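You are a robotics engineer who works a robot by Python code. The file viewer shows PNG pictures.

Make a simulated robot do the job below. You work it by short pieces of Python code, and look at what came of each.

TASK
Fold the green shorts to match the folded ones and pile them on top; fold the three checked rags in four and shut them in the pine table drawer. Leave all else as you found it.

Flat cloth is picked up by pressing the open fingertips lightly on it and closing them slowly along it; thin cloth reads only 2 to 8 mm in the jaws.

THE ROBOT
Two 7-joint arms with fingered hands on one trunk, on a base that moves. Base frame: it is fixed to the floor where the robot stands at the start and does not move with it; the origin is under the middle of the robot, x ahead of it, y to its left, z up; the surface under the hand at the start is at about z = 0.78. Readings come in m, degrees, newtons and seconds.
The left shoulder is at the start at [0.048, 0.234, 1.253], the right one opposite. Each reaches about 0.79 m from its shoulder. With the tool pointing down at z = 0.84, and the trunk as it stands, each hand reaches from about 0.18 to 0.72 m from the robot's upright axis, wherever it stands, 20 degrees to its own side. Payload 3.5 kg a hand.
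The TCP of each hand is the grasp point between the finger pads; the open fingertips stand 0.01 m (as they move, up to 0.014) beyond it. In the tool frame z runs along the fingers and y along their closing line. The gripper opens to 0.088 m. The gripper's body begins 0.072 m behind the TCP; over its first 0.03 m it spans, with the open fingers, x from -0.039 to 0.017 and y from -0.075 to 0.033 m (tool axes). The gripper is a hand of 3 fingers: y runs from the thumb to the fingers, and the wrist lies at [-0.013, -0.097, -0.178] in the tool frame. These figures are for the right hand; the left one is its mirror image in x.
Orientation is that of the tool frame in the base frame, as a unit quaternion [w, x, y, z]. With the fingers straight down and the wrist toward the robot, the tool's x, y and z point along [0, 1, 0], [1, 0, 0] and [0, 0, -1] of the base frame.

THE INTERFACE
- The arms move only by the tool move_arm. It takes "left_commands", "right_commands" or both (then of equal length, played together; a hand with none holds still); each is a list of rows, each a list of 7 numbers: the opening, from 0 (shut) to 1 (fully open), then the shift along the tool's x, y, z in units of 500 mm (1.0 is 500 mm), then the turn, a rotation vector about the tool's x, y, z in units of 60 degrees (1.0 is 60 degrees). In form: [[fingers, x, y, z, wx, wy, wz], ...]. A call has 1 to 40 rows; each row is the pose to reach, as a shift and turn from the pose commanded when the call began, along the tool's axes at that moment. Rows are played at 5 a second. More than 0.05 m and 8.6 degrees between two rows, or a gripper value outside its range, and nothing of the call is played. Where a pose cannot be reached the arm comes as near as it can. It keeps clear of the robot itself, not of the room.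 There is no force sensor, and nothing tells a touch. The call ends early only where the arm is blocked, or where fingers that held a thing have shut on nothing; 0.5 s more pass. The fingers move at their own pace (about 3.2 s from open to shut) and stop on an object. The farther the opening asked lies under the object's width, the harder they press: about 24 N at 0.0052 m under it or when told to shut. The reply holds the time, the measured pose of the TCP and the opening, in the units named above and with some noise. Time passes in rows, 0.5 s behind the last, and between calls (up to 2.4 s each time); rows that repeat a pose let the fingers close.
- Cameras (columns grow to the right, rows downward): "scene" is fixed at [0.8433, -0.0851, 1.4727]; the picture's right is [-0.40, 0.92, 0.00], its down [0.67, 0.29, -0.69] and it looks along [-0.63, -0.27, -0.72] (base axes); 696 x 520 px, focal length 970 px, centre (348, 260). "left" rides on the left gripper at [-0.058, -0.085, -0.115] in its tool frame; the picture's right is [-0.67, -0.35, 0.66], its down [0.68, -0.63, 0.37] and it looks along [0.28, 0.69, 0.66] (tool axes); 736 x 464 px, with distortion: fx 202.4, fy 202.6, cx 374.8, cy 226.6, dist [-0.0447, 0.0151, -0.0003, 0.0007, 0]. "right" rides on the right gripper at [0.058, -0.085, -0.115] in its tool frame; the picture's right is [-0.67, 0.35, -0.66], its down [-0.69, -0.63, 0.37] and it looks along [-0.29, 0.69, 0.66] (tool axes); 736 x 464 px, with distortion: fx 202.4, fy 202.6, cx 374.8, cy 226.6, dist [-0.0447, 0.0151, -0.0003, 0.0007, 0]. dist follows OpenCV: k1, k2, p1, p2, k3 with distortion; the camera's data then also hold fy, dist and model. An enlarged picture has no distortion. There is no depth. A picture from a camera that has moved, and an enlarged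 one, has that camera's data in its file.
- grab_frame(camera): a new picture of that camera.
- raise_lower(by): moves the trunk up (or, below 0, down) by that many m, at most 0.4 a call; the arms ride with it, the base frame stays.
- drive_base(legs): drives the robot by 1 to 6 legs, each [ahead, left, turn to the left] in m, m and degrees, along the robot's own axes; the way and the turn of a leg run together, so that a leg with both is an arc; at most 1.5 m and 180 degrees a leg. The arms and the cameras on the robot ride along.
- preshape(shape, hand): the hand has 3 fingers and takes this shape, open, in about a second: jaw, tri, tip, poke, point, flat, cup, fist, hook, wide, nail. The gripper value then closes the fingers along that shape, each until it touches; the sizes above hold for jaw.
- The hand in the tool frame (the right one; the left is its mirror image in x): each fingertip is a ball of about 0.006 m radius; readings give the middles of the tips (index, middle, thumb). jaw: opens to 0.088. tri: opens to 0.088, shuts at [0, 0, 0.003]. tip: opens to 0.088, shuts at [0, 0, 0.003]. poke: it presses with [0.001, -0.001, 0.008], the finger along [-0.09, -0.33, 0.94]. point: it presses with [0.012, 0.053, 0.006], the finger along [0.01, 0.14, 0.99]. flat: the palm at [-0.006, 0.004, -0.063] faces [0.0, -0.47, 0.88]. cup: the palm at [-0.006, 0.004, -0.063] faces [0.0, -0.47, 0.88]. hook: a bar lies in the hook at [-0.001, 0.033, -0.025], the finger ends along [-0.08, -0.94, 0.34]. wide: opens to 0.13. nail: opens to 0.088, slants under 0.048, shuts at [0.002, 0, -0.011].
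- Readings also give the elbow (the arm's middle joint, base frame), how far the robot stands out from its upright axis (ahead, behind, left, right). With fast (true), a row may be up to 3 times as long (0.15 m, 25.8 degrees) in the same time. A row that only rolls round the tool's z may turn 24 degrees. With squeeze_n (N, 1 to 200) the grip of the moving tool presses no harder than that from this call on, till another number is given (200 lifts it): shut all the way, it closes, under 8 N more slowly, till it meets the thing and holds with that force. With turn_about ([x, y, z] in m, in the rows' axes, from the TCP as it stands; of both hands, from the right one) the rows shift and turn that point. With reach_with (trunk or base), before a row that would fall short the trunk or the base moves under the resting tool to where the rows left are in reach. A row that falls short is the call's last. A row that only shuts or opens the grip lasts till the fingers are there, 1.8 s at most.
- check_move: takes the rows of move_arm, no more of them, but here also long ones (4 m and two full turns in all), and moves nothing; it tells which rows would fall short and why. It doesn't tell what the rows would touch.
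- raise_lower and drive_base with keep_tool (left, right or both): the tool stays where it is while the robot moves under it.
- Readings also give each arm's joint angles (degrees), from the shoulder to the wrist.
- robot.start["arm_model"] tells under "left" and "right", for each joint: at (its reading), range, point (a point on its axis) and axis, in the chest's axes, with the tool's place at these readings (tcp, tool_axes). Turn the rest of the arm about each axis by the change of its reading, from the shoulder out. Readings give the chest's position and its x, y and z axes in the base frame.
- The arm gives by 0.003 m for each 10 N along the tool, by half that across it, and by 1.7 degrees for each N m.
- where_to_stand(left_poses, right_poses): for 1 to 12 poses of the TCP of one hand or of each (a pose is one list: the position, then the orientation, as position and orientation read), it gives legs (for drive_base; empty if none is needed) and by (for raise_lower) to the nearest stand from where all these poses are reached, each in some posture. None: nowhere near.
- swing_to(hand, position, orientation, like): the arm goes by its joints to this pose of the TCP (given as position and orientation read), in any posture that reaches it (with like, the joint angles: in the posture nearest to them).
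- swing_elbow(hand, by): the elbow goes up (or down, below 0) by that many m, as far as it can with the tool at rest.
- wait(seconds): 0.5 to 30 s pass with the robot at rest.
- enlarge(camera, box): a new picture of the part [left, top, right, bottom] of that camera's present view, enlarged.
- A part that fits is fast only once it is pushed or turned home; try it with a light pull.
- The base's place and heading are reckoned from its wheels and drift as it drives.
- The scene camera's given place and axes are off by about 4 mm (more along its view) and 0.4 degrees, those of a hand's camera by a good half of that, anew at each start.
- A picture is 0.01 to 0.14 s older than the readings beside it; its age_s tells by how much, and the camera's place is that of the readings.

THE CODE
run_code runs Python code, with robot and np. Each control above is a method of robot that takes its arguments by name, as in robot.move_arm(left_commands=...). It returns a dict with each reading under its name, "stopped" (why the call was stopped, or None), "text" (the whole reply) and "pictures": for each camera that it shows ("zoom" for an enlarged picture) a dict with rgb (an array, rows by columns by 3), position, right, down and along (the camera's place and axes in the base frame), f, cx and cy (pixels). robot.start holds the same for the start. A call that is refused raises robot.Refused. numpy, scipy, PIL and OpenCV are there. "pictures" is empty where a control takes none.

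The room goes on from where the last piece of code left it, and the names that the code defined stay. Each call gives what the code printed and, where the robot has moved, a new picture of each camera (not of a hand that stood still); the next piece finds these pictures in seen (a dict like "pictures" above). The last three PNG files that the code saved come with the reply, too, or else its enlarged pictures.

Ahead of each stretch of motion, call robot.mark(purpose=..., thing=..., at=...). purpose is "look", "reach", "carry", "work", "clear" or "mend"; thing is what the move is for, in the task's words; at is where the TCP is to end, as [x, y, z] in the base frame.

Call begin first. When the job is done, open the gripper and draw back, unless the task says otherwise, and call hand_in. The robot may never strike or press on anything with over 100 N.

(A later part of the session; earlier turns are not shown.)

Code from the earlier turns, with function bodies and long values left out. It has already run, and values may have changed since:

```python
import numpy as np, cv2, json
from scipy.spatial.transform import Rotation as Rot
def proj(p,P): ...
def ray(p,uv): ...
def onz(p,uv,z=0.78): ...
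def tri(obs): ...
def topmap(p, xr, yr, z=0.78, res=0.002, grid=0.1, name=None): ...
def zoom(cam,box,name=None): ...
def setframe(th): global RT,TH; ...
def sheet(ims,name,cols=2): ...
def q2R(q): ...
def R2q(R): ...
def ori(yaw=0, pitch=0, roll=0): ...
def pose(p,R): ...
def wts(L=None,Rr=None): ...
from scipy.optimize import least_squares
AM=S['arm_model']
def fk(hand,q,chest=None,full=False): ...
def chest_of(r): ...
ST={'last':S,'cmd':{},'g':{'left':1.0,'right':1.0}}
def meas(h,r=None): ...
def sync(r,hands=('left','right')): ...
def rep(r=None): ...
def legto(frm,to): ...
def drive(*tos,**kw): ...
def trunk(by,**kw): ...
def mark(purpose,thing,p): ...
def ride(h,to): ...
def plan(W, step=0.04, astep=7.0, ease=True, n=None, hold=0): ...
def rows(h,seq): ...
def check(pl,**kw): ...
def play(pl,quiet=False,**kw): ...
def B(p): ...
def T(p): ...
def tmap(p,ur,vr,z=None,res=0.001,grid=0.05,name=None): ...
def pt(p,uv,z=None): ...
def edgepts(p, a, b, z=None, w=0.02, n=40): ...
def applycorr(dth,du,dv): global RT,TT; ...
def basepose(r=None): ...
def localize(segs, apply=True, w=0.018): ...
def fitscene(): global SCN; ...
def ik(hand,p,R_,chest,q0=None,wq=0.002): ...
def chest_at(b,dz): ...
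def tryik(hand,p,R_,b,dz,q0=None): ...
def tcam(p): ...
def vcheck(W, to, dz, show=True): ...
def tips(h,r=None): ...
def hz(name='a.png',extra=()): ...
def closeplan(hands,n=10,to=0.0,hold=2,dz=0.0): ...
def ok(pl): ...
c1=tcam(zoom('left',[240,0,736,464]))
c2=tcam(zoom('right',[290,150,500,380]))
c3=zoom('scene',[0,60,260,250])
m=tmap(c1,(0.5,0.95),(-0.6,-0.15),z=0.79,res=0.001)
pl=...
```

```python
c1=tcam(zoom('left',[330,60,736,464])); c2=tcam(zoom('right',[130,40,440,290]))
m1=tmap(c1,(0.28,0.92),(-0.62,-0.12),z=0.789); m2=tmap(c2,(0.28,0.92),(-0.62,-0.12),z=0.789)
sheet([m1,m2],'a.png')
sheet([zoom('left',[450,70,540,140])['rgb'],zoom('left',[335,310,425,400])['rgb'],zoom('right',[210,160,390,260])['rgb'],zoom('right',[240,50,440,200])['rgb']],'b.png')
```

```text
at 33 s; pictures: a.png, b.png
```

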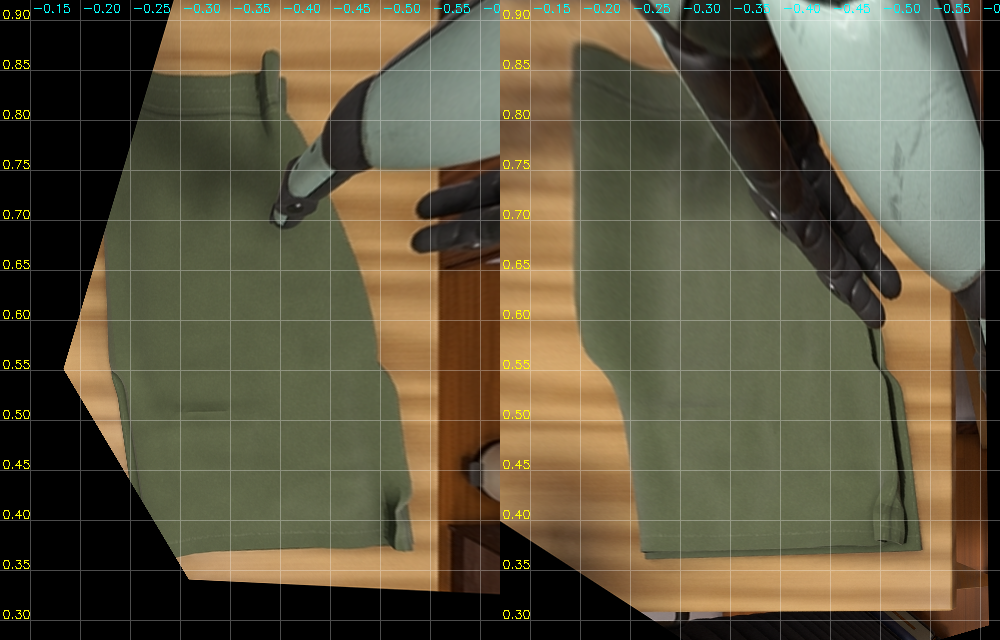

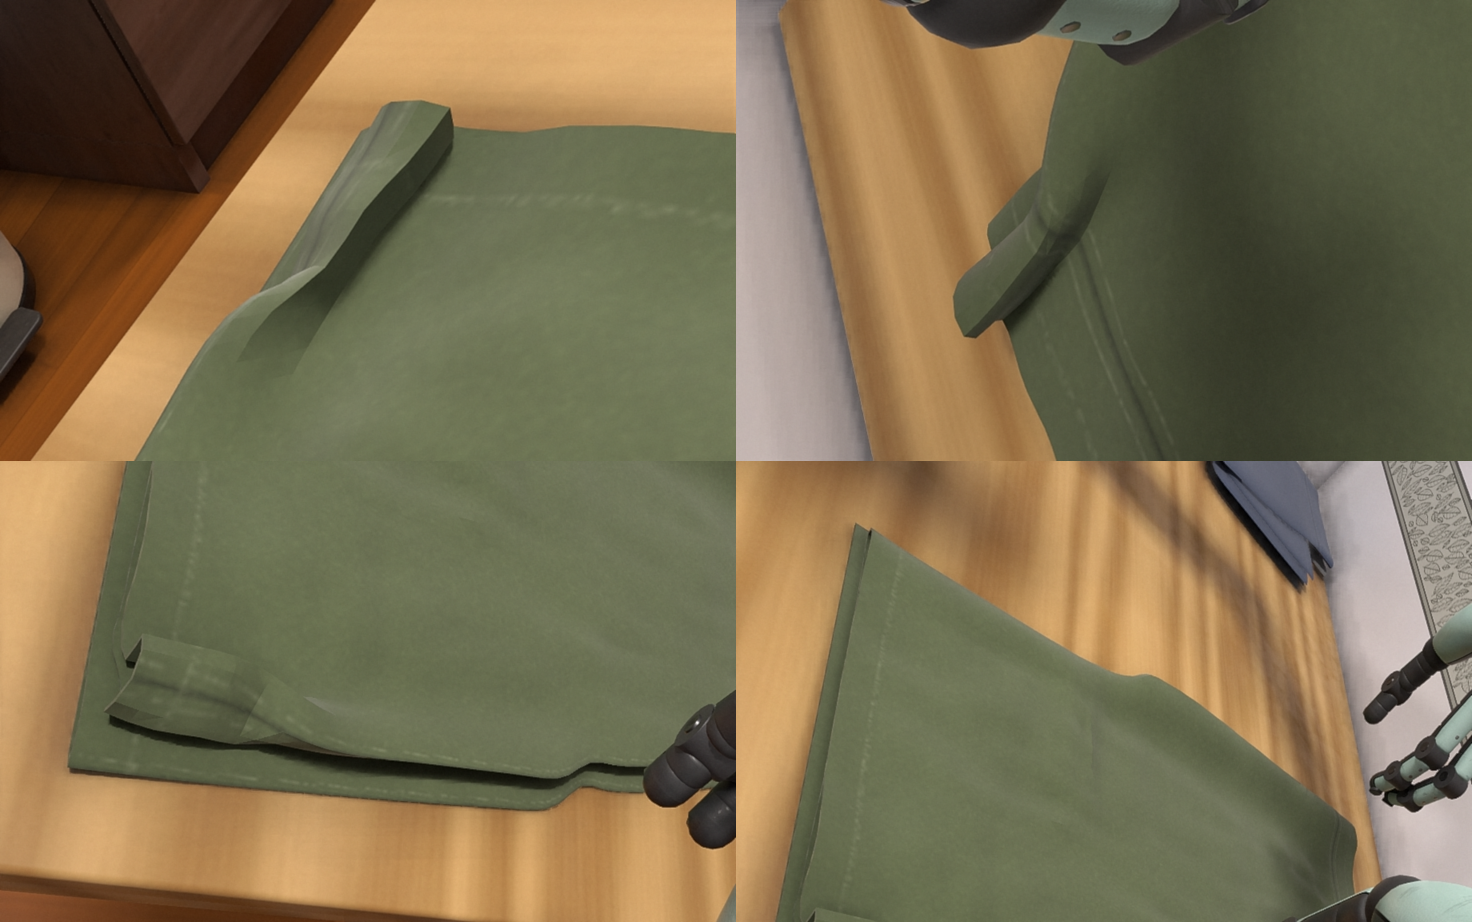

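```python
RL=ori(-90,2,14); RR=ori(85,2,-4)
pl=plan({'left':[((0.80,-0.353,0.85),RL,0.08),((0.820,-0.353,0.81),RL,0.08),((0.822,-0.353,0.795),RL,0.08)],
         'right':[((0.397,-0.485,0.85),RR,0.08),((0.395,-0.475,0.81),RR,0.08),((0.395,-0.475,0.795),RR,0.08)]},step=[0.035,0.02,0.008])
if check(pl):
    mark('mend','green shorts',(0.822,-0.353,0.795)); r=play(pl); hz()
```

```text
12 rows: every row is in reach
t 36.1 stopped None base [  0.052  -0.106 -39.941] trunk [-0.112, 0.343] out [0.78, 0.26, 0.46, 0.44]
  left [ 0.822  -0.3534  0.7957] err mm [ 0.  -0.4  0.7] deg 0.1 w 0.0086 elbow [ 0.584 -0.049  0.931] q [72.9, 47.4, -24.8, 54.5, 93.2, -75.0, -26.8]
  right [ 0.3954 -0.4757  0.7947] err mm [ 0.4 -0.7 -0.3] deg 0.2 w 0.0072 elbow [ 0.106 -0.628  0.917] q [74.1, 43.6, -45.1, 93.5, 135.3, -102.1, -36.0]
   ["left joints allow a turn about the tool's z of: [20.0, -140.0]", "right joints allow a turn about the tool's z of: [150.0, -60.0]"]
at 36 s; pictures: scene, right, left, a.png
```

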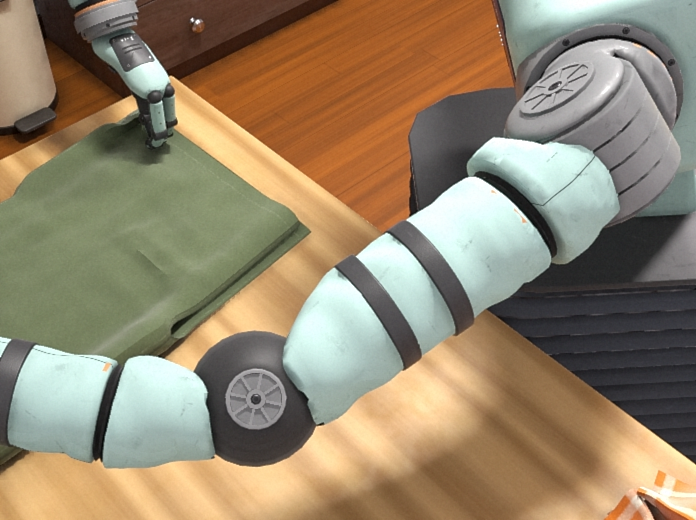

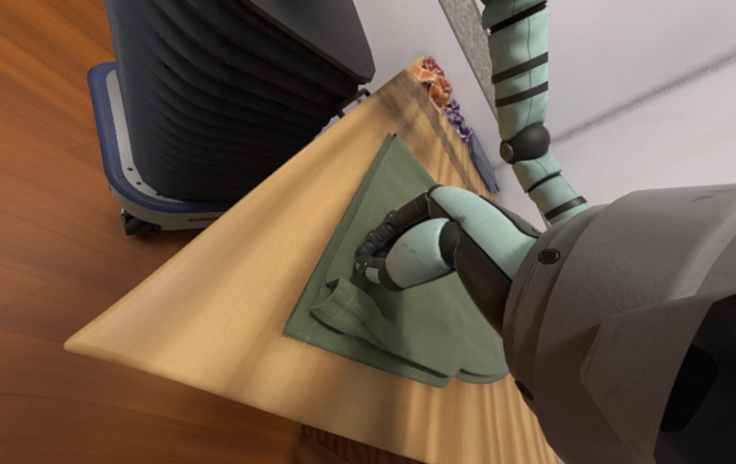

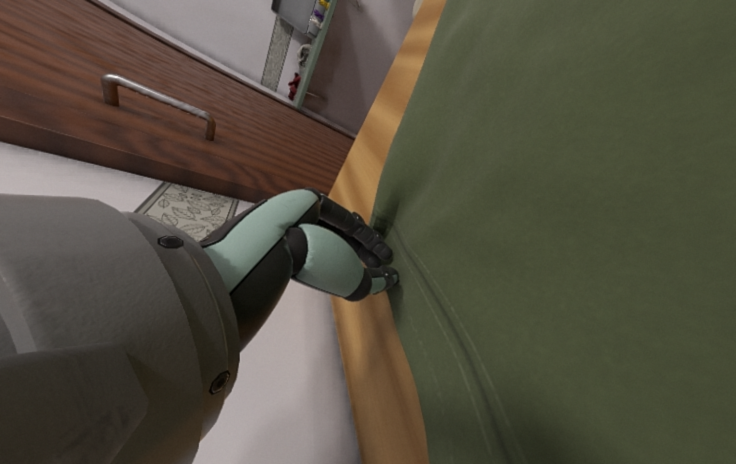

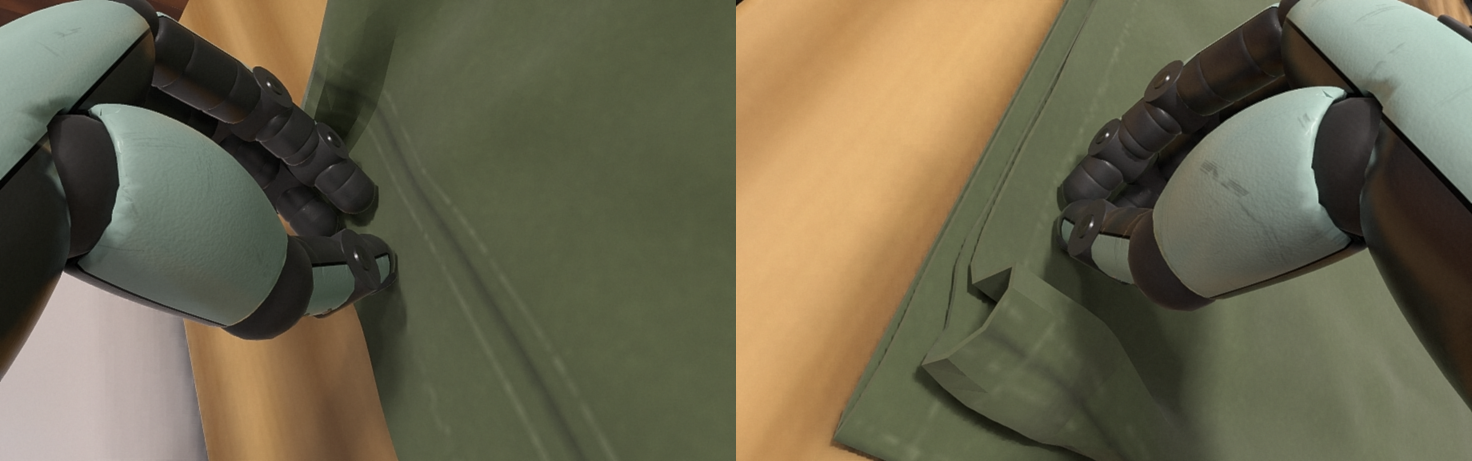

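```python
pL=ST['cmd']['left'][0]; pR=ST['cmd']['right'][0]
n=12
pl={'left':[(pL+[0,-0.030*(i+1)/n,-0.0005],RL,0.08+0.68*(i+1)/n) for i in range(n)],'right':[(pR+[0,-0.035*(i+1)/n,-0.0015],RR,0.08+0.80*(i+1)/n) for i in range(n)]}
mark('mend','green shorts',pl['left'][-1][0]); r=play(pl); hz()
```

```text
t 39.1 stopped None base [  0.052  -0.106 -39.941] trunk [-0.112, 0.343] out [0.82, 0.26, 0.43, 0.45]
  left [ 0.8219 -0.3837  0.795 ] err mm [-0.1 -0.7  0.5] deg 0.1 w 0.0684 elbow [ 0.579 -0.082  0.94 ] q [77.8, 42.7, -26.1, 46.7, 91.0, -73.6, -29.0]
  right [ 0.3955 -0.5103  0.7935] err mm [ 0.5 -0.3  0. ] deg 0.1 w 0.0768 elbow [ 0.101 -0.632  0.923] q [74.4, 45.2, -44.3, 88.2, 138.6, -105.4, -40.2]
   ["left joints allow a turn about the tool's z of: [10.0, -130.0]", "right joints allow a turn about the tool's z of: [160.0, -50.0]"]
at 39 s; pictures: scene, right, left, a.png
```

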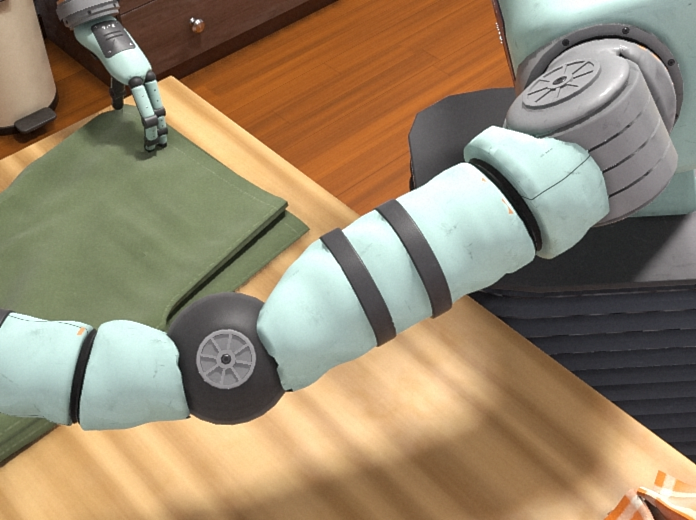

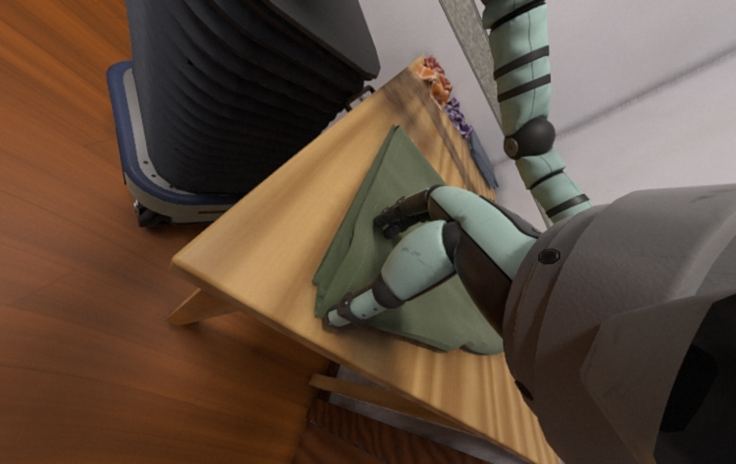

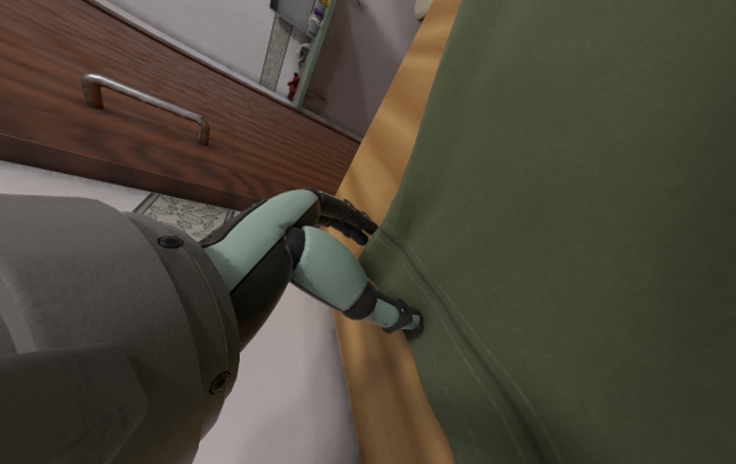

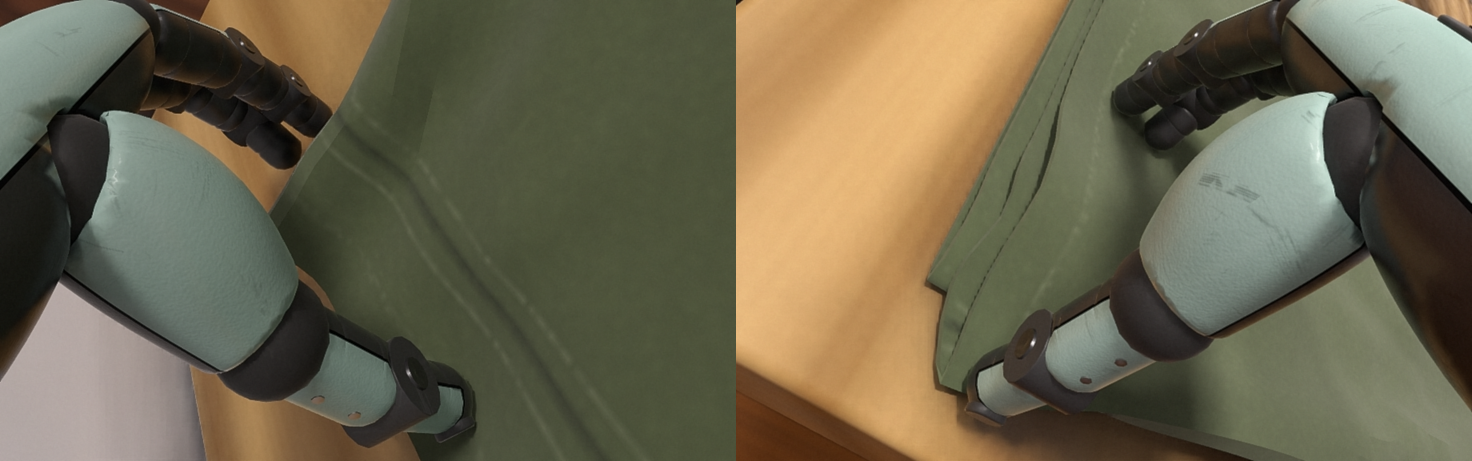

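```python
RL=ori(0); RR=ori(0)
pl=plan({'left':[((0.822,-0.385,0.83),None,0.8),((0.73,-0.31,0.90),ori(-50,0,6),0.95),((0.594,-0.255,0.885),RL,1.0)],
         'right':[((0.395,-0.512,0.83),None,0.9),((0.47,-0.52,0.90),ori(45),1.0),((0.594,-0.475,0.885),RR,1.0)]},step=[0.02,0.035,0.035],astep=8)
if check(pl):
    mark('reach','green shorts',(0.594,-0.255,0.885)); r=play(pl)
    c1=tcam(zoom('left',[330,60,736,464])); c2=tcam(zoom('right',[0,60,420,464]))
    m1=tmap(c1,(0.40,0.92),(-0.62,-0.12),z=0.789); m2=tmap(c2,(0.40,0.92),(-0.62,-0.12),z=0.789)
    sheet([m1,m2],'a.png')
```

```text
15 rows: every row is in reach
t 43.2 stopped None base [  0.052  -0.106 -39.941] trunk [-0.112, 0.343] out [0.71, 0.26, 0.52, 0.31]
  left [ 0.5932 -0.2548  0.8847] err mm [-0.8  0.2 -0.3] deg 0.3 w 0.0826 elbow [0.597 0.028 1.055] q [92.4, 73.7, -61.7, 129.2, 114.8, -136.3, 162.6]
  right [ 0.5948 -0.4749  0.8857] err mm [0.8 0.1 0.7] deg 0.4 w 0.0869 elbow [ 0.221 -0.57   1.023] q [102.8, 29.1, -62.4, 71.6, 90.8, -76.5, 46.9]
   ["left joints allow a turn about the tool's z of: [160.0, -10.0]", "right joints allow a turn about the tool's z of: [80.0, -50.0]"]
at 43 s; pictures: scene, right, left, a.png
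```

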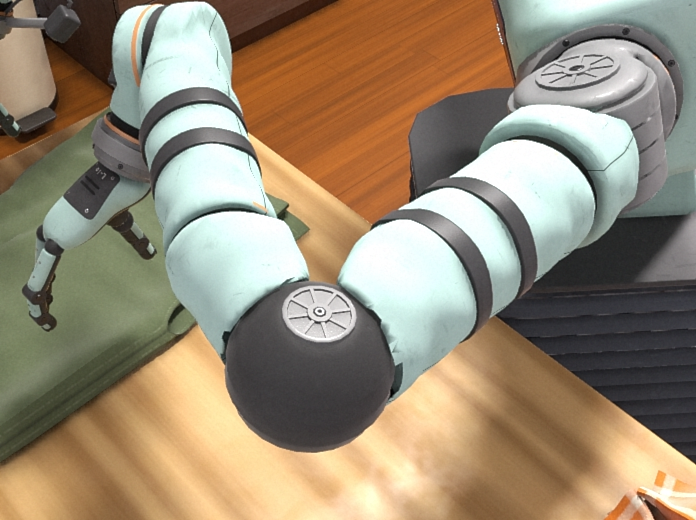

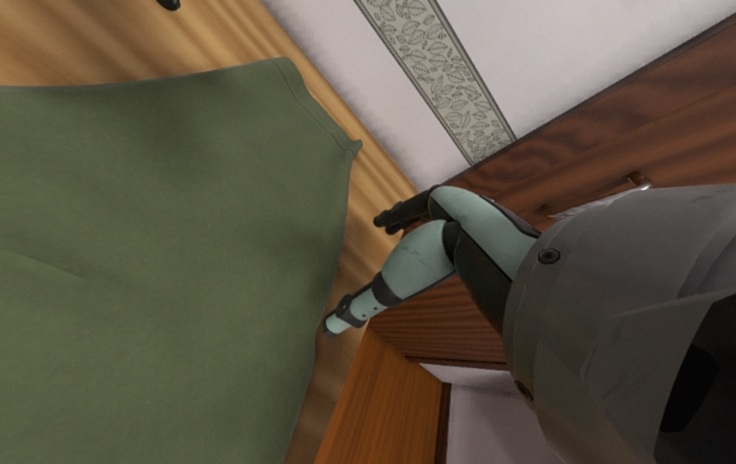

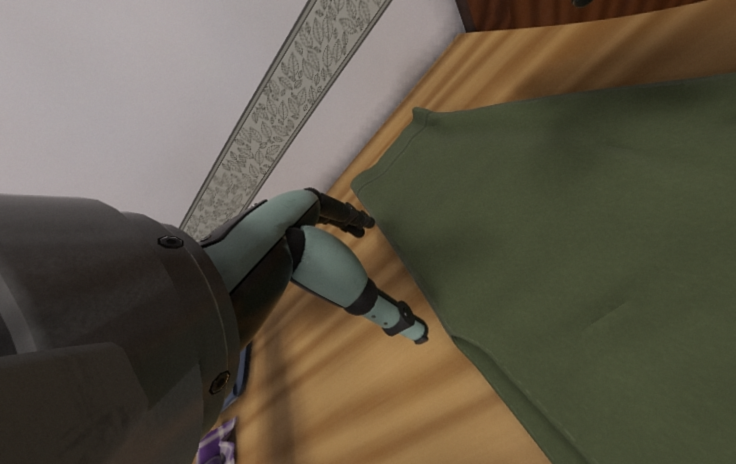

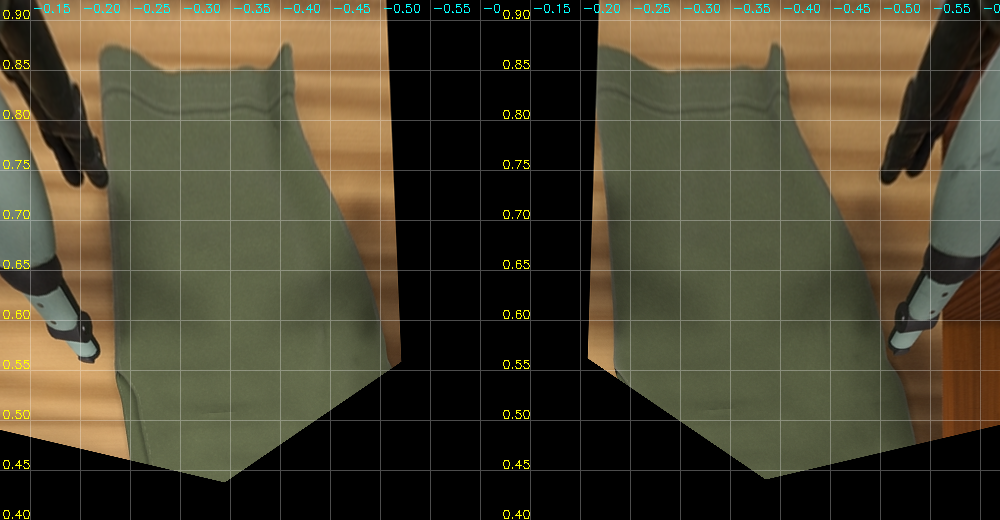

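```python
RL=ori(0); RR=ori(2)
pl=plan({'left':[((0.590,-0.268,0.815),RL),((0.590,-0.268,0.790),RL)],'right':[((0.598,-0.466,0.815),RR),((0.598,-0.466,0.790),RR)]},step=[0.025,0.01])
if check(pl):
    mark('reach','green shorts',(0.590,-0.268,0.79)); r=play(pl)
    if not r['stopped']:
        r=play(closeplan(('left','right'),n=16)); print(r['left_fingertips'],r['right_fingertips'])
        hz(extra=[zoom('scene',[0,150,260,420])['rgb']]);
```

```text
7 rows: every row is in reach
t 45.1 stopped None base [  0.052  -0.106 -39.941] trunk [-0.112, 0.343] out [0.71, 0.26, 0.5, 0.31]
  left [ 0.5891 -0.2677  0.7923] err mm [-0.9  0.3  2.3] deg 0.6 w 0.0823 elbow [0.598 0.011 0.992] q [80.3, 66.0, -65.9, 126.7, 95.3, -131.0, 162.5]
  right [ 0.5988 -0.4662  0.7923] err mm [ 0.8 -0.2  2.3] deg 0.4 w 0.0864 elbow [ 0.222 -0.561  0.973] q [94.8, 25.0, -66.2, 68.7, 81.6, -65.7, 41.9]
   ["left joints allow a turn about the tool's z of: [190.0, 0.0]", "right joints allow a turn about the tool's z of: [80.0, -50.0]"]
t 53.3 stopped None base [  0.052  -0.106 -39.941] trunk [-0.112, 0.343] out [0.69, 0.26, 0.5, 0.31]
  left [ 0.5895 -0.2688  0.7929] err mm [-0.5 -0.8  2.9] deg 0.4 w 0.0084 elbow [0.599 0.013 0.992] q [80.3, 66.1, -65.5, 126.5, 95.4, -130.6, 162.1]
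  right [ 0.5984 -0.4651  0.7927] err mm [0.4 0.9 2.7] deg 0.4 w 0.0118 elbow [ 0.222 -0.561  0.973] q [94.9, 25.0, -66.2, 68.9, 81.8, -66.0, 42.0]
   ["left joints allow a turn about the tool's z of: [190.0, 0.0]", "right joints allow a turn about the tool's z of: [80.0, -50.0]"]
[[-0.0055, 0.0077, 0.0028], [0.0094, 0.0092, 0.0015], [-0.0006, -0.0056, 0.0003]] [[0.0032, 0.011, 0.002], [-0.0092, 0.0114, 0.0023], [0.0006, -0.0052, -0.0004]]
at 53 s; pictures: scene, right, left, a.png
```

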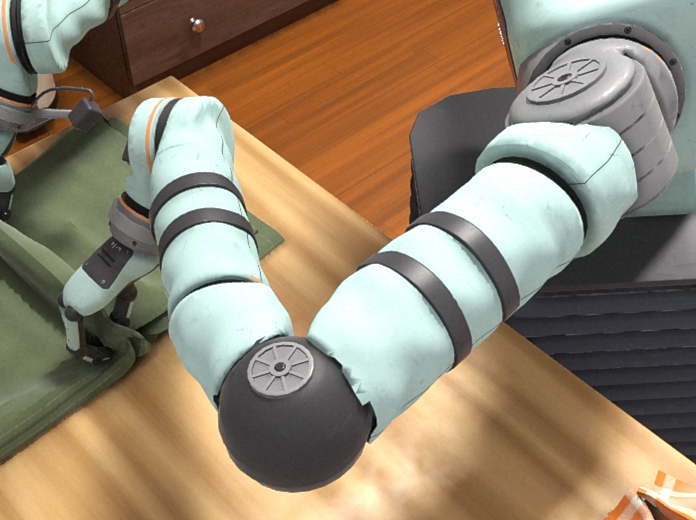

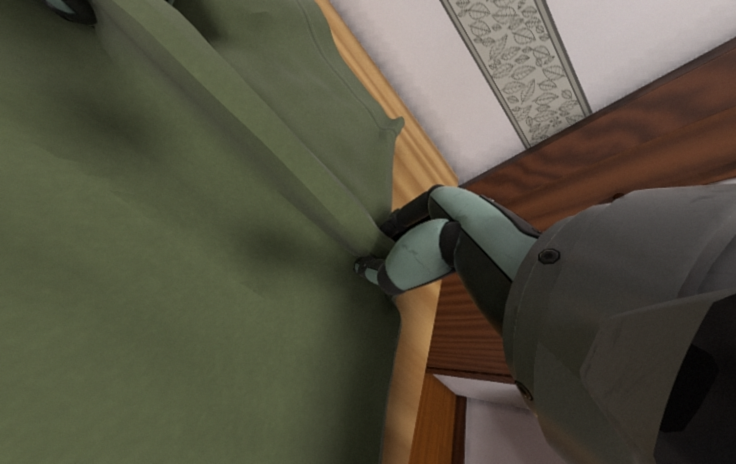

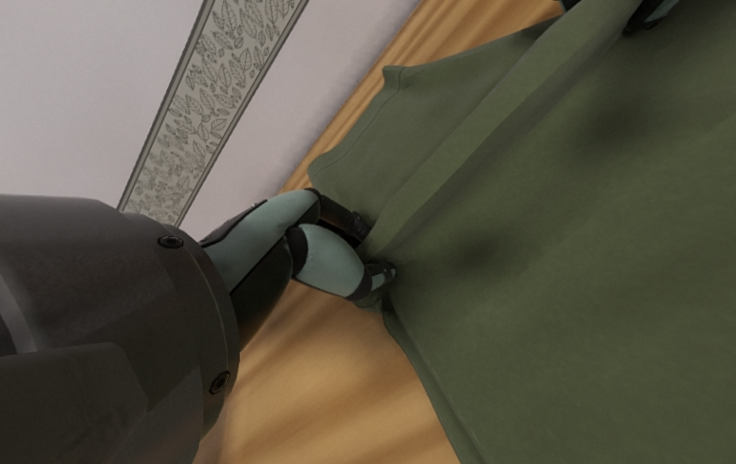

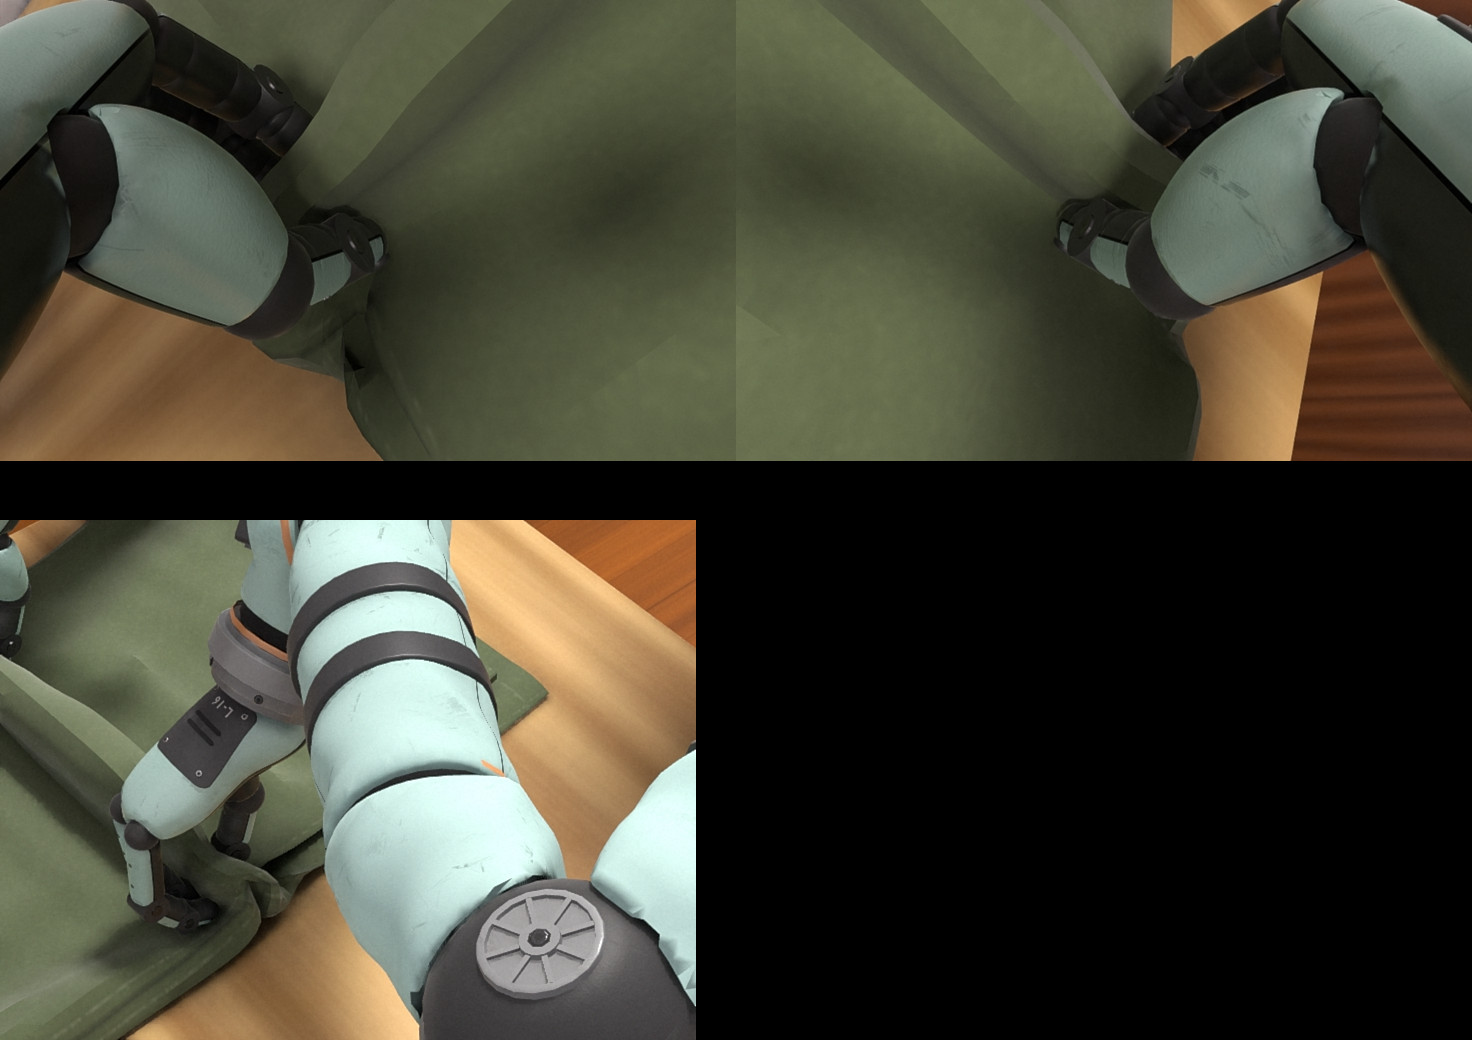

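```python
pl=plan({'left':[((0.590,-0.268,0.91),ori(-3,8))],'right':[((0.598,-0.466,0.91),ori(-1,8))]},step=0.02)
if check(pl):
    mark('work','green shorts',(0.590,-0.268,0.91)); r=play(pl)
```

```text
8 rows: every row is in reach
t 55.4 stopped None base [  0.052  -0.106 -39.941] trunk [-0.112, 0.343] out [0.69, 0.26, 0.5, 0.33]
  left [ 0.5899 -0.2686  0.9098] err mm [-0.1 -0.6 -0.2] deg 0.2 w 0.0074 elbow [0.593 0.01  1.09 ] q [104.7, 72.7, -73.0, 131.6, 112.4, -136.5, 165.9]
  right [ 0.5985 -0.466   0.9107] err mm [ 0.5 -0.   0.7] deg 0.3 w 0.0115 elbow [ 0.211 -0.581  1.026] q [102.4, 31.9, -61.3, 79.0, 83.3, -72.4, 52.6]
   ["left joints allow a turn about the tool's z of: [160.0, 0.0]", "right joints allow a turn about the tool's z of: [90.0, -70.0]"]
at 55 s; pictures: scene, right, left
```

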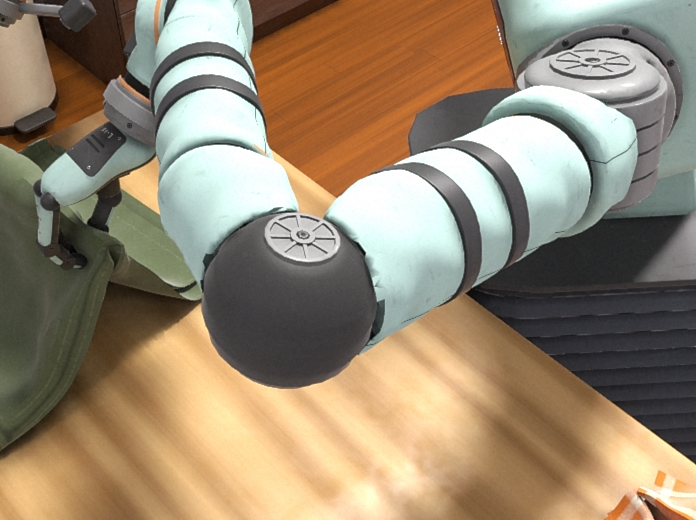

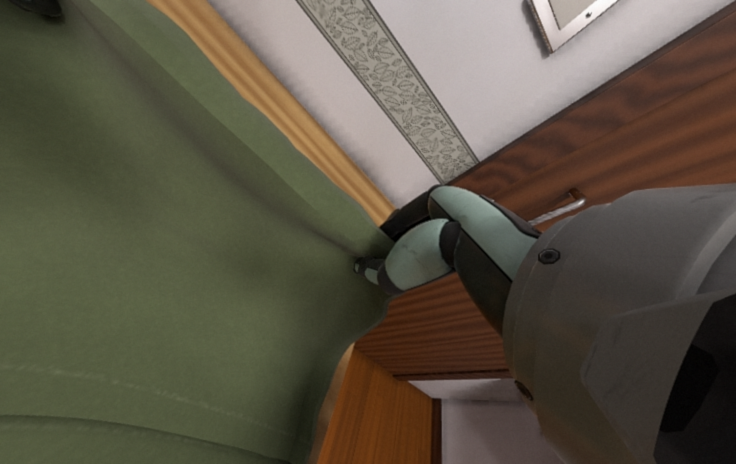

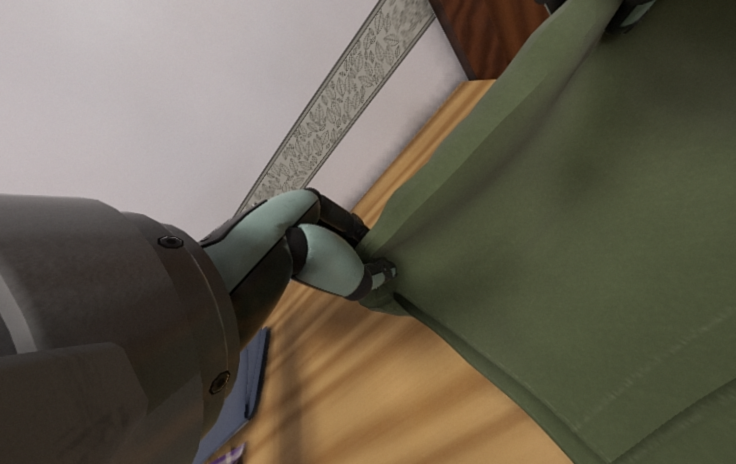

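```python
sheet([zoom('scene',[0,100,260,330])['rgb'],zoom('right',[0,250,420,464])['rgb']],'a.png')
def chest_at(b,dz):
    f=-dz/0.2; Rz=Rot.from_euler('z',b[2],degrees=True).as_matrix()
    return (Rz@np.array([-0.0147+0.0795*f,-0.003,1.2356-0.2128*f])+[b[0],b[1],0],Rz@Rot.from_euler('y',3.3+14.6*f,degrees=True).as_matrix())
def ikel(hand,p,R_,b,dz,eldir,q0):
    m=AM[hand]; rg=np.array(m['range']); ch=chest_at(b,dz); eldir=np.array(eldir,float)
    def res(q):
        P,Rt,pts=fk(hand,q,ch,True); a=pts[5]-pts[1]; a/=np.linalg.norm(a); e=pts[3]-pts[1]; e=e-a*(a@e); d=eldir-a*(a@eldir)
        return np.concatenate([(P-p)*100,Rot.from_matrix(R_.T@Rt).as_rotvec()*20,(e/np.linalg.norm(e)-d/np.linalg.norm(d))*0.5])
    s=least_squares(res,np.clip(q0,rg[:,0]+3.1,rg[:,1]-3.1),bounds=(rg[:,0]+3,rg[:,1]-3)); P,Rt,pts=fk(hand,s.x,ch,True)
    print(hand,'err %.3f'%np.linalg.norm(P-p),'q',s.x.round(0),'sh',pts[1].round(2),'elbow',pts[3].round(3),'wrist',pts[5].round(2),'ext %.3f'%np.linalg.norm(pts[5]-pts[1])); return s.x
qL=[80,50,-60,70,90,-70,60]; qR=[90,30,-60,70,85,-65,45]
for b2,dz in (((0.08,0.09,8),-0.2),((0.08,0.09,14),-0.2),((0.08,0.12,8),-0.14)):
    print(b2,dz)
    for u,z,pi in ((0.885,1.04,45),(0.80,0.94,40),(0.705,0.835,30)):
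        ikel('left',np.array([u,0.455,z]),ori(8,pi),b2,dz,(0,0.5,-0.8),qL); ikel('left',np.array([u,0.455,z]),ori(8,pi),b2,dz,(0,0.5,0.8),qL); ikel('right',np.array([u,0.257,z]),ori(8,pi),b2,dz,(0,-0.9,-0.3),qR)
```

```text
(0.08, 0.09, 8) -0.2
left err 0.000 q [ 84.  34.  -9.  61.  29. -52.  33.] sh [0.17 0.34 1.02] elbow [0.441 0.458 0.956] wrist [0.69 0.44 1.1 ] ext 0.535
left err 0.000 q [ 135.   48. -141.   62.   20.  -21.  140.] sh [0.17 0.33 1.04] elbow [0.414 0.452 1.174] wrist [0.69 0.44 1.1 ] ext 0.534
right err 0.000 q [111.  12. -54.  38.  22. -60.  84.] sh [ 0.24 -0.12  1.03] elbow [5.130e-01 1.000e-03 1.044e+00] wrist [0.69 0.22 1.1 ] ext 0.574
left err 0.000 q [ 61.  34.  -4.  90.  31. -65.  40.] sh [0.17 0.34 1.02] elbow [0.377 0.488 0.856] wrist [0.61 0.44 1.01] ext 0.457
left err 0.000 q [ 137.   58. -144.   90.   12.  -41.  154.] sh [0.17 0.33 1.04] elbow [0.384 0.496 1.18 ] wrist [0.61 0.44 1.01] ext 0.455
right err 0.000 q [ 93.  16. -53.  71.  22. -86.  96.] sh [ 0.24 -0.13  1.03] elbow [ 0.522 -0.047  0.957] wrist [0.62 0.22 1.01] ext 0.511
left err 0.000 q [ 42.  34.  -1. 108.  35. -75.  44.] sh [0.16 0.34 1.01] elbow [0.293 0.5   0.791] wrist [0.53 0.44 0.94] ext 0.392
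left err 0.000 q [ 131.   67. -144.  109.   12.  -52.  153.] sh [0.17 0.33 1.04] elbow [0.364 0.536 1.154] wrist [0.53 0.44 0.94] ext 0.389
right err 0.000 q [  78.   12.  -53.   87.   25. -103.  103.] sh [ 0.24 -0.13  1.02] elbow [ 0.492 -0.056  0.877] wrist [0.54 0.22 0.94] ext 0.466
(0.08, 0.09, 14) -0.2
left err 0.000 q [ 92.  26. -13.  49.  27. -45.  30.] sh [0.15 0.35 1.02] elbow [0.428 0.446 0.981] wrist [0.69 0.44 1.1 ] ext 0.558
left err 0.000 q [ 131.   38. -136.   49.   29.  -16.  128.] sh [0.15 0.34 1.04] elbow [0.408 0.442 1.149] wrist [0.69 0.44 1.1 ] ext 0.557
right err 0.000 q [105.  25. -54.  55.  26. -71.  88.] sh [ 0.26 -0.11  1.03] elbow [ 0.55  -0.022  1.031] wrist [0.69 0.22 1.1 ] ext 0.546
left err 0.000 q [ 68.  29. -10.  83.  28. -61.  40.] sh [0.14 0.35 1.02] elbow [0.367 0.485 0.869] wrist [0.61 0.44 1.01] ext 0.479
left err 0.000 q [ 135.   48. -141.   83.   13.  -37.  155.] sh [0.14 0.34 1.04] elbow [0.376 0.483 1.173] wrist [0.61 0.44 1.01] ext 0.478
right err 0.000 q [ 88.  25. -51.  81.  25. -93.  98.] sh [ 0.26 -0.11  1.02] elbow [ 0.546 -0.052  0.947] wrist [0.62 0.22 1.01] ext 0.483
left err 0.000 q [ 49.  30.  -9. 102.  33. -73.  44.] sh [0.14 0.35 1.01] elbow [0.288 0.501 0.801] wrist [0.53 0.44 0.94] ext 0.414
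left err 0.000 q [ 132.   54. -144.  103.   13.  -49.  158.] sh [0.15 0.34 1.04] elbow [0.361 0.517 1.159] wrist [0.53 0.44 0.94] ext 0.411
right err 0.000 q [  74.   19.  -50.   95.   27. -110.  105.] sh [ 0.26 -0.11  1.02] elbow [ 0.511 -0.056  0.865] wrist [0.54 0.22 0.94] ext 0.440
(0.08, 0.12, 8) -0.14
left err 0.000 q [ 78.  27. -12.  54.  18. -41.  36.] sh [0.15 0.37 1.09] elbow [0.421 0.461 1.002] wrist [0.69 0.44 1.1 ] ext 0.550
left err 0.000 q [ 121.   40. -136.   54.   17.  -25.  145.] sh [0.15 0.36 1.1 ] elbow [0.42  0.459 1.192] wrist [0.69 0.44 1.1 ] ext 0.549
right err 0.000 q [ 99.  11. -53.  37.  12. -53.  86.] sh [ 0.21 -0.1   1.1 ] elbow [0.494 0.013 1.072] wrist [0.69 0.22 1.1 ] ext 0.575
left err 0.000 q [ 56.  29. -10.  82.  19. -54.  43.] sh [0.14 0.37 1.08] elbow [0.351 0.493 0.904] wrist [0.61 0.44 1.01] ext 0.481
left err 0.000 q [ 122.   48. -140.   83.   12.  -46.  160.] sh [0.15 0.36 1.1 ] elbow [0.4   0.497 1.201] wrist [0.61 0.44 1.01] ext 0.479
right err 0.000 q [ 81.  15. -53.  68.  12. -76.  95.] sh [ 0.21 -0.1   1.09] elbow [ 0.49  -0.039  0.985] wrist [0.62 0.22 1.01] ext 0.519
left err 0.000 q [ 37.  30. -10.  99.  22. -62.  46.] sh [0.14 0.37 1.08] elbow [0.269 0.51  0.847] wrist [0.53 0.44 0.94] ext 0.426
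left err 0.000 q [ 116.   53. -142.   99.   12.  -57.  164.] sh [0.15 0.36 1.1 ] elbow [0.392 0.525 1.177] wrist [0.53 0.44 0.94] ext 0.424
right err 0.000 q [ 67.  13. -55.  82.  14. -90. 100.] sh [ 0.21 -0.1   1.09] elbow [ 0.454 -0.054  0.913] wrist [0.54 0.22 0.94] ext 0.480
at 55 s; pictures: a.png
```

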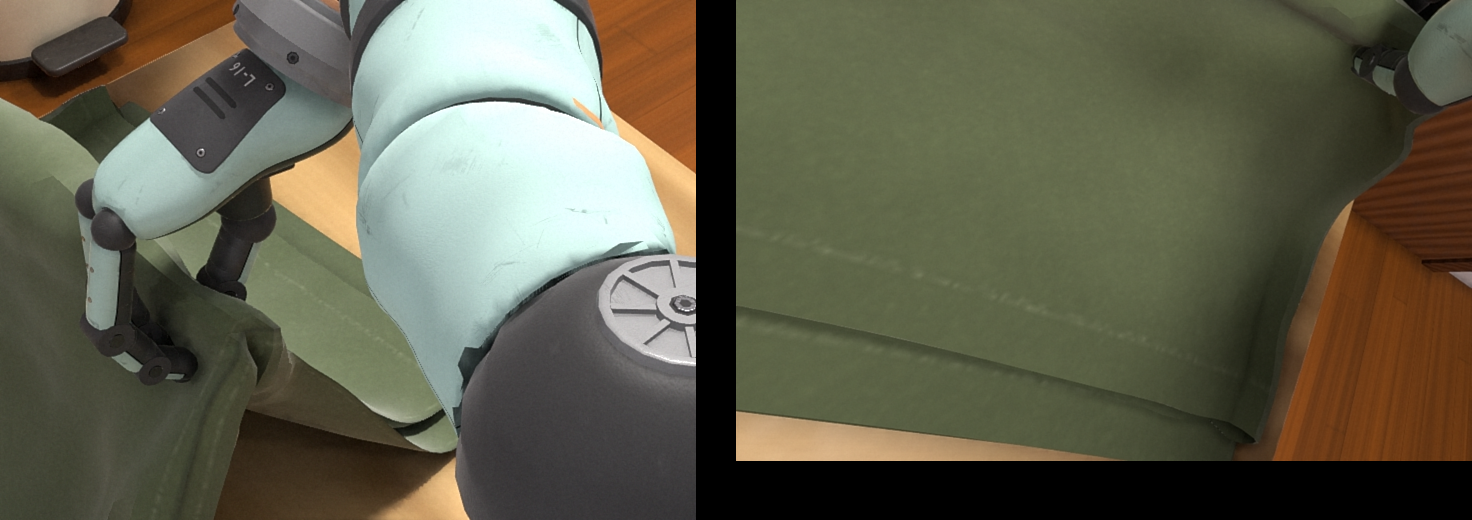

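```python
def mapback(p,R_,to):
    b=basepose(); Rz=Rot.from_euler('z',b[2]-to[2],degrees=True).as_matrix()
    return (Rz@(np.array(p,float)-[to[0],to[1],0])+[b[0],b[1],0],Rz@R_)
SP=(0.075,0.06,13)
L=mapback((0.835,0.440,1.08),ori(9,42),SP); R_=mapback((0.835,0.243,1.08),ori(9,42),SP)
print(L[0],R_[0])
pl=plan({'left':[((0.612,-0.285,1.02),ori(-11,18)),L],'right':[((0.598,-0.482,1.02),ori(-9,18)),R_]},step=0.025)
d=[np.linalg.norm(a[0]-b_[0]) for a,b_ in zip(pl['left'],pl['right'])]; print(np.round([min(d),max(d)],3))
if check(pl):
    mark('carry','green shorts',L[0]); r=play(pl)
```

```text
[ 0.81322334 -0.48358765  1.08      ] [ 0.65601518 -0.60230829  1.08      ]
[0.185 0.199]
18 rows: every row is in reach
t 59.5 stopped None base [  0.052  -0.106 -39.941] trunk [-0.112, 0.343] out [0.85, 0.26, 0.44, 0.3]
  left [ 0.8127 -0.4846  1.0801] err mm [-0.5 -1.   0.1] deg 0.2 w 0.007 elbow [ 0.59  -0.084  1.054] q [100.1, 52.6, -50.8, 68.4, 49.1, -52.9, 60.4]
  right [ 0.6572 -0.6028  1.0803] err mm [ 1.2 -0.5  0.3] deg 0.3 w 0.011 elbow [ 0.233 -0.547  1.09 ] q [115.7, 28.1, -66.7, 62.7, 44.7, -80.3, 95.3]
   ["left joints allow a turn about the tool's z of: [20.0, -80.0]", "right joints allow a turn about the tool's z of: [40.0, -80.0]"]
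at 60 s; pictures: scene, right, left
```

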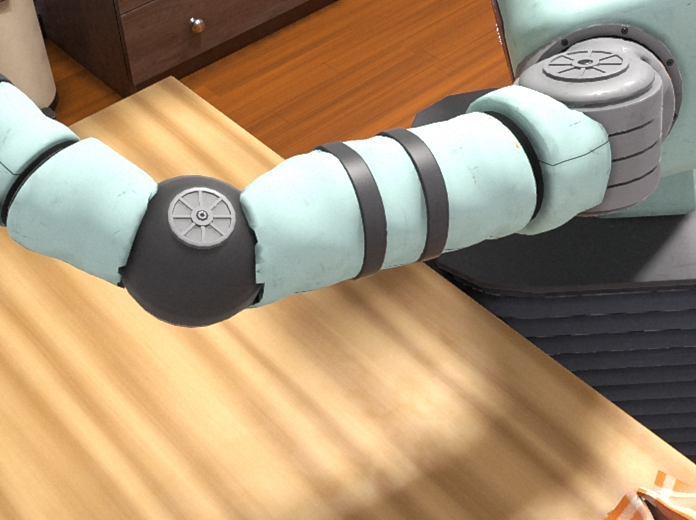

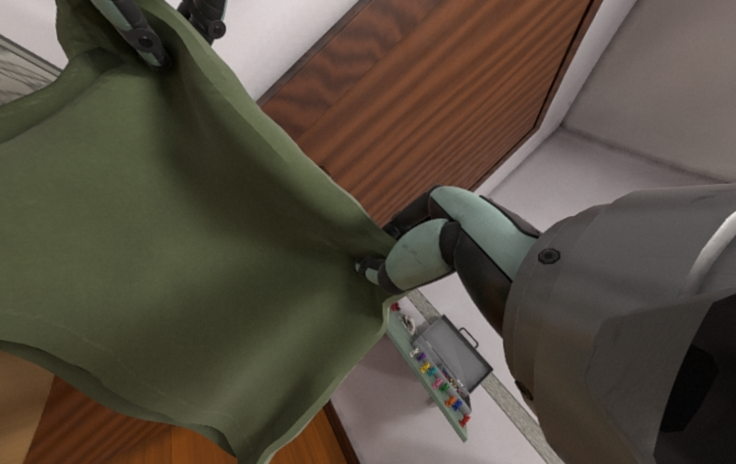

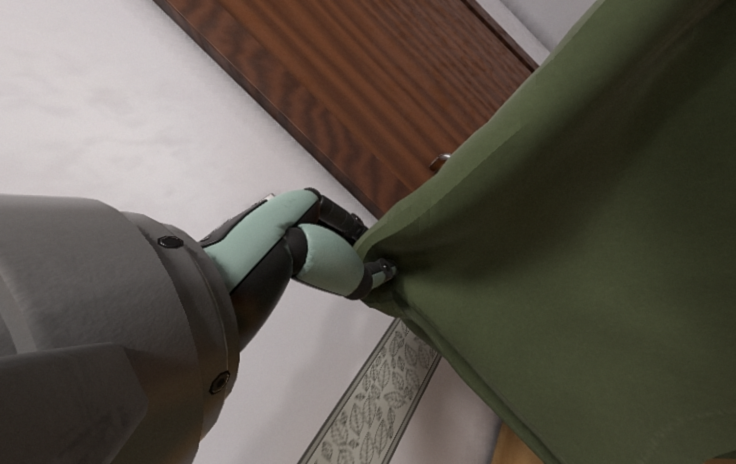

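```python
mark('carry','green shorts',ST['cmd']['left'][0])
r=robot.swing_elbow(hand='left',by=0.15); ST['last']=r; rep(r)
def fwd(p,to):
    b=basepose(); Rz=Rot.from_euler('z',to[2]-b[2],degrees=True).as_matrix(); return Rz@(np.array(p,float)-[b[0],b[1],0])+[to[0],to[1],0]
print('elbow there',fwd(T(r['left_elbow']),SP))
```

```text
t 61.6 stopped None base [  0.052  -0.106 -39.941] trunk [-0.112, 0.343] out [0.85, 0.26, 0.39, 0.3]
  left [ 0.8127 -0.4848  1.0802] err mm [-0.5 -1.2  0.2] deg 0.2 w 0.007 elbow [ 0.532 -0.097  1.204] q [142.0, 51.1, -134.2, 68.3, 44.5, -21.8, 110.7]
  right [ 0.6574 -0.6032  1.0799] err mm [ 1.4 -0.9 -0.1] deg 0.2 w 0.011 elbow [ 0.234 -0.547  1.088] q [115.8, 28.2, -66.4, 62.8, 44.7, -80.5, 95.1]
elbow there [0.35675352 0.44882578 1.204     ]
at 62 s; pictures: scene
```

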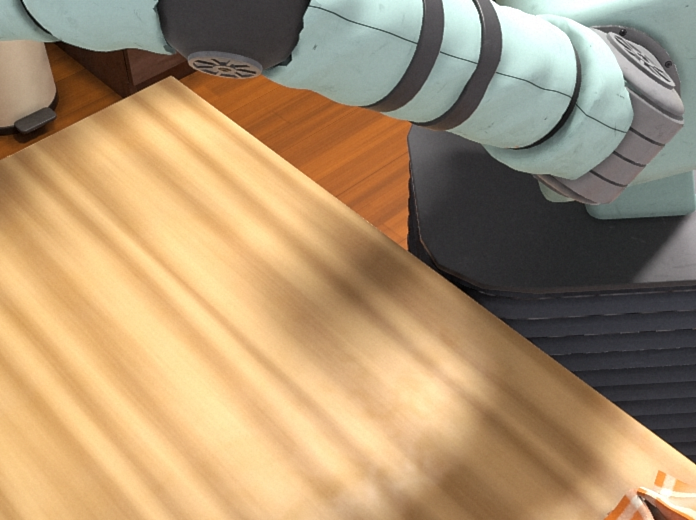

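```python
to=(0.0,0.035,12)
mark('carry','green shorts',ride('left',to))
r=drive(to)
```

```text
t 64.6 stopped None base [4.0000e-03 3.1000e-02 1.1659e+01] trunk [-0.111, 0.344] out [0.85, 0.25, 0.39, 0.3]
  left [0.7673 0.3969 1.0799] err mm [0. 0. 0.] deg 0.0 w 0.007 elbow [0.288 0.417 1.205] q [142.1, 51.0, -134.4, 68.2, 45.0, -21.4, 110.2]
  right [0.7641 0.2011 1.0798] err mm [0. 0. 0.] deg 0.0 w 0.011 elbow [ 0.457 -0.096  1.088] q [115.8, 28.2, -66.4, 62.8, 44.6, -80.5, 95.1]
at 65 s; pictures: scene, right, left
```

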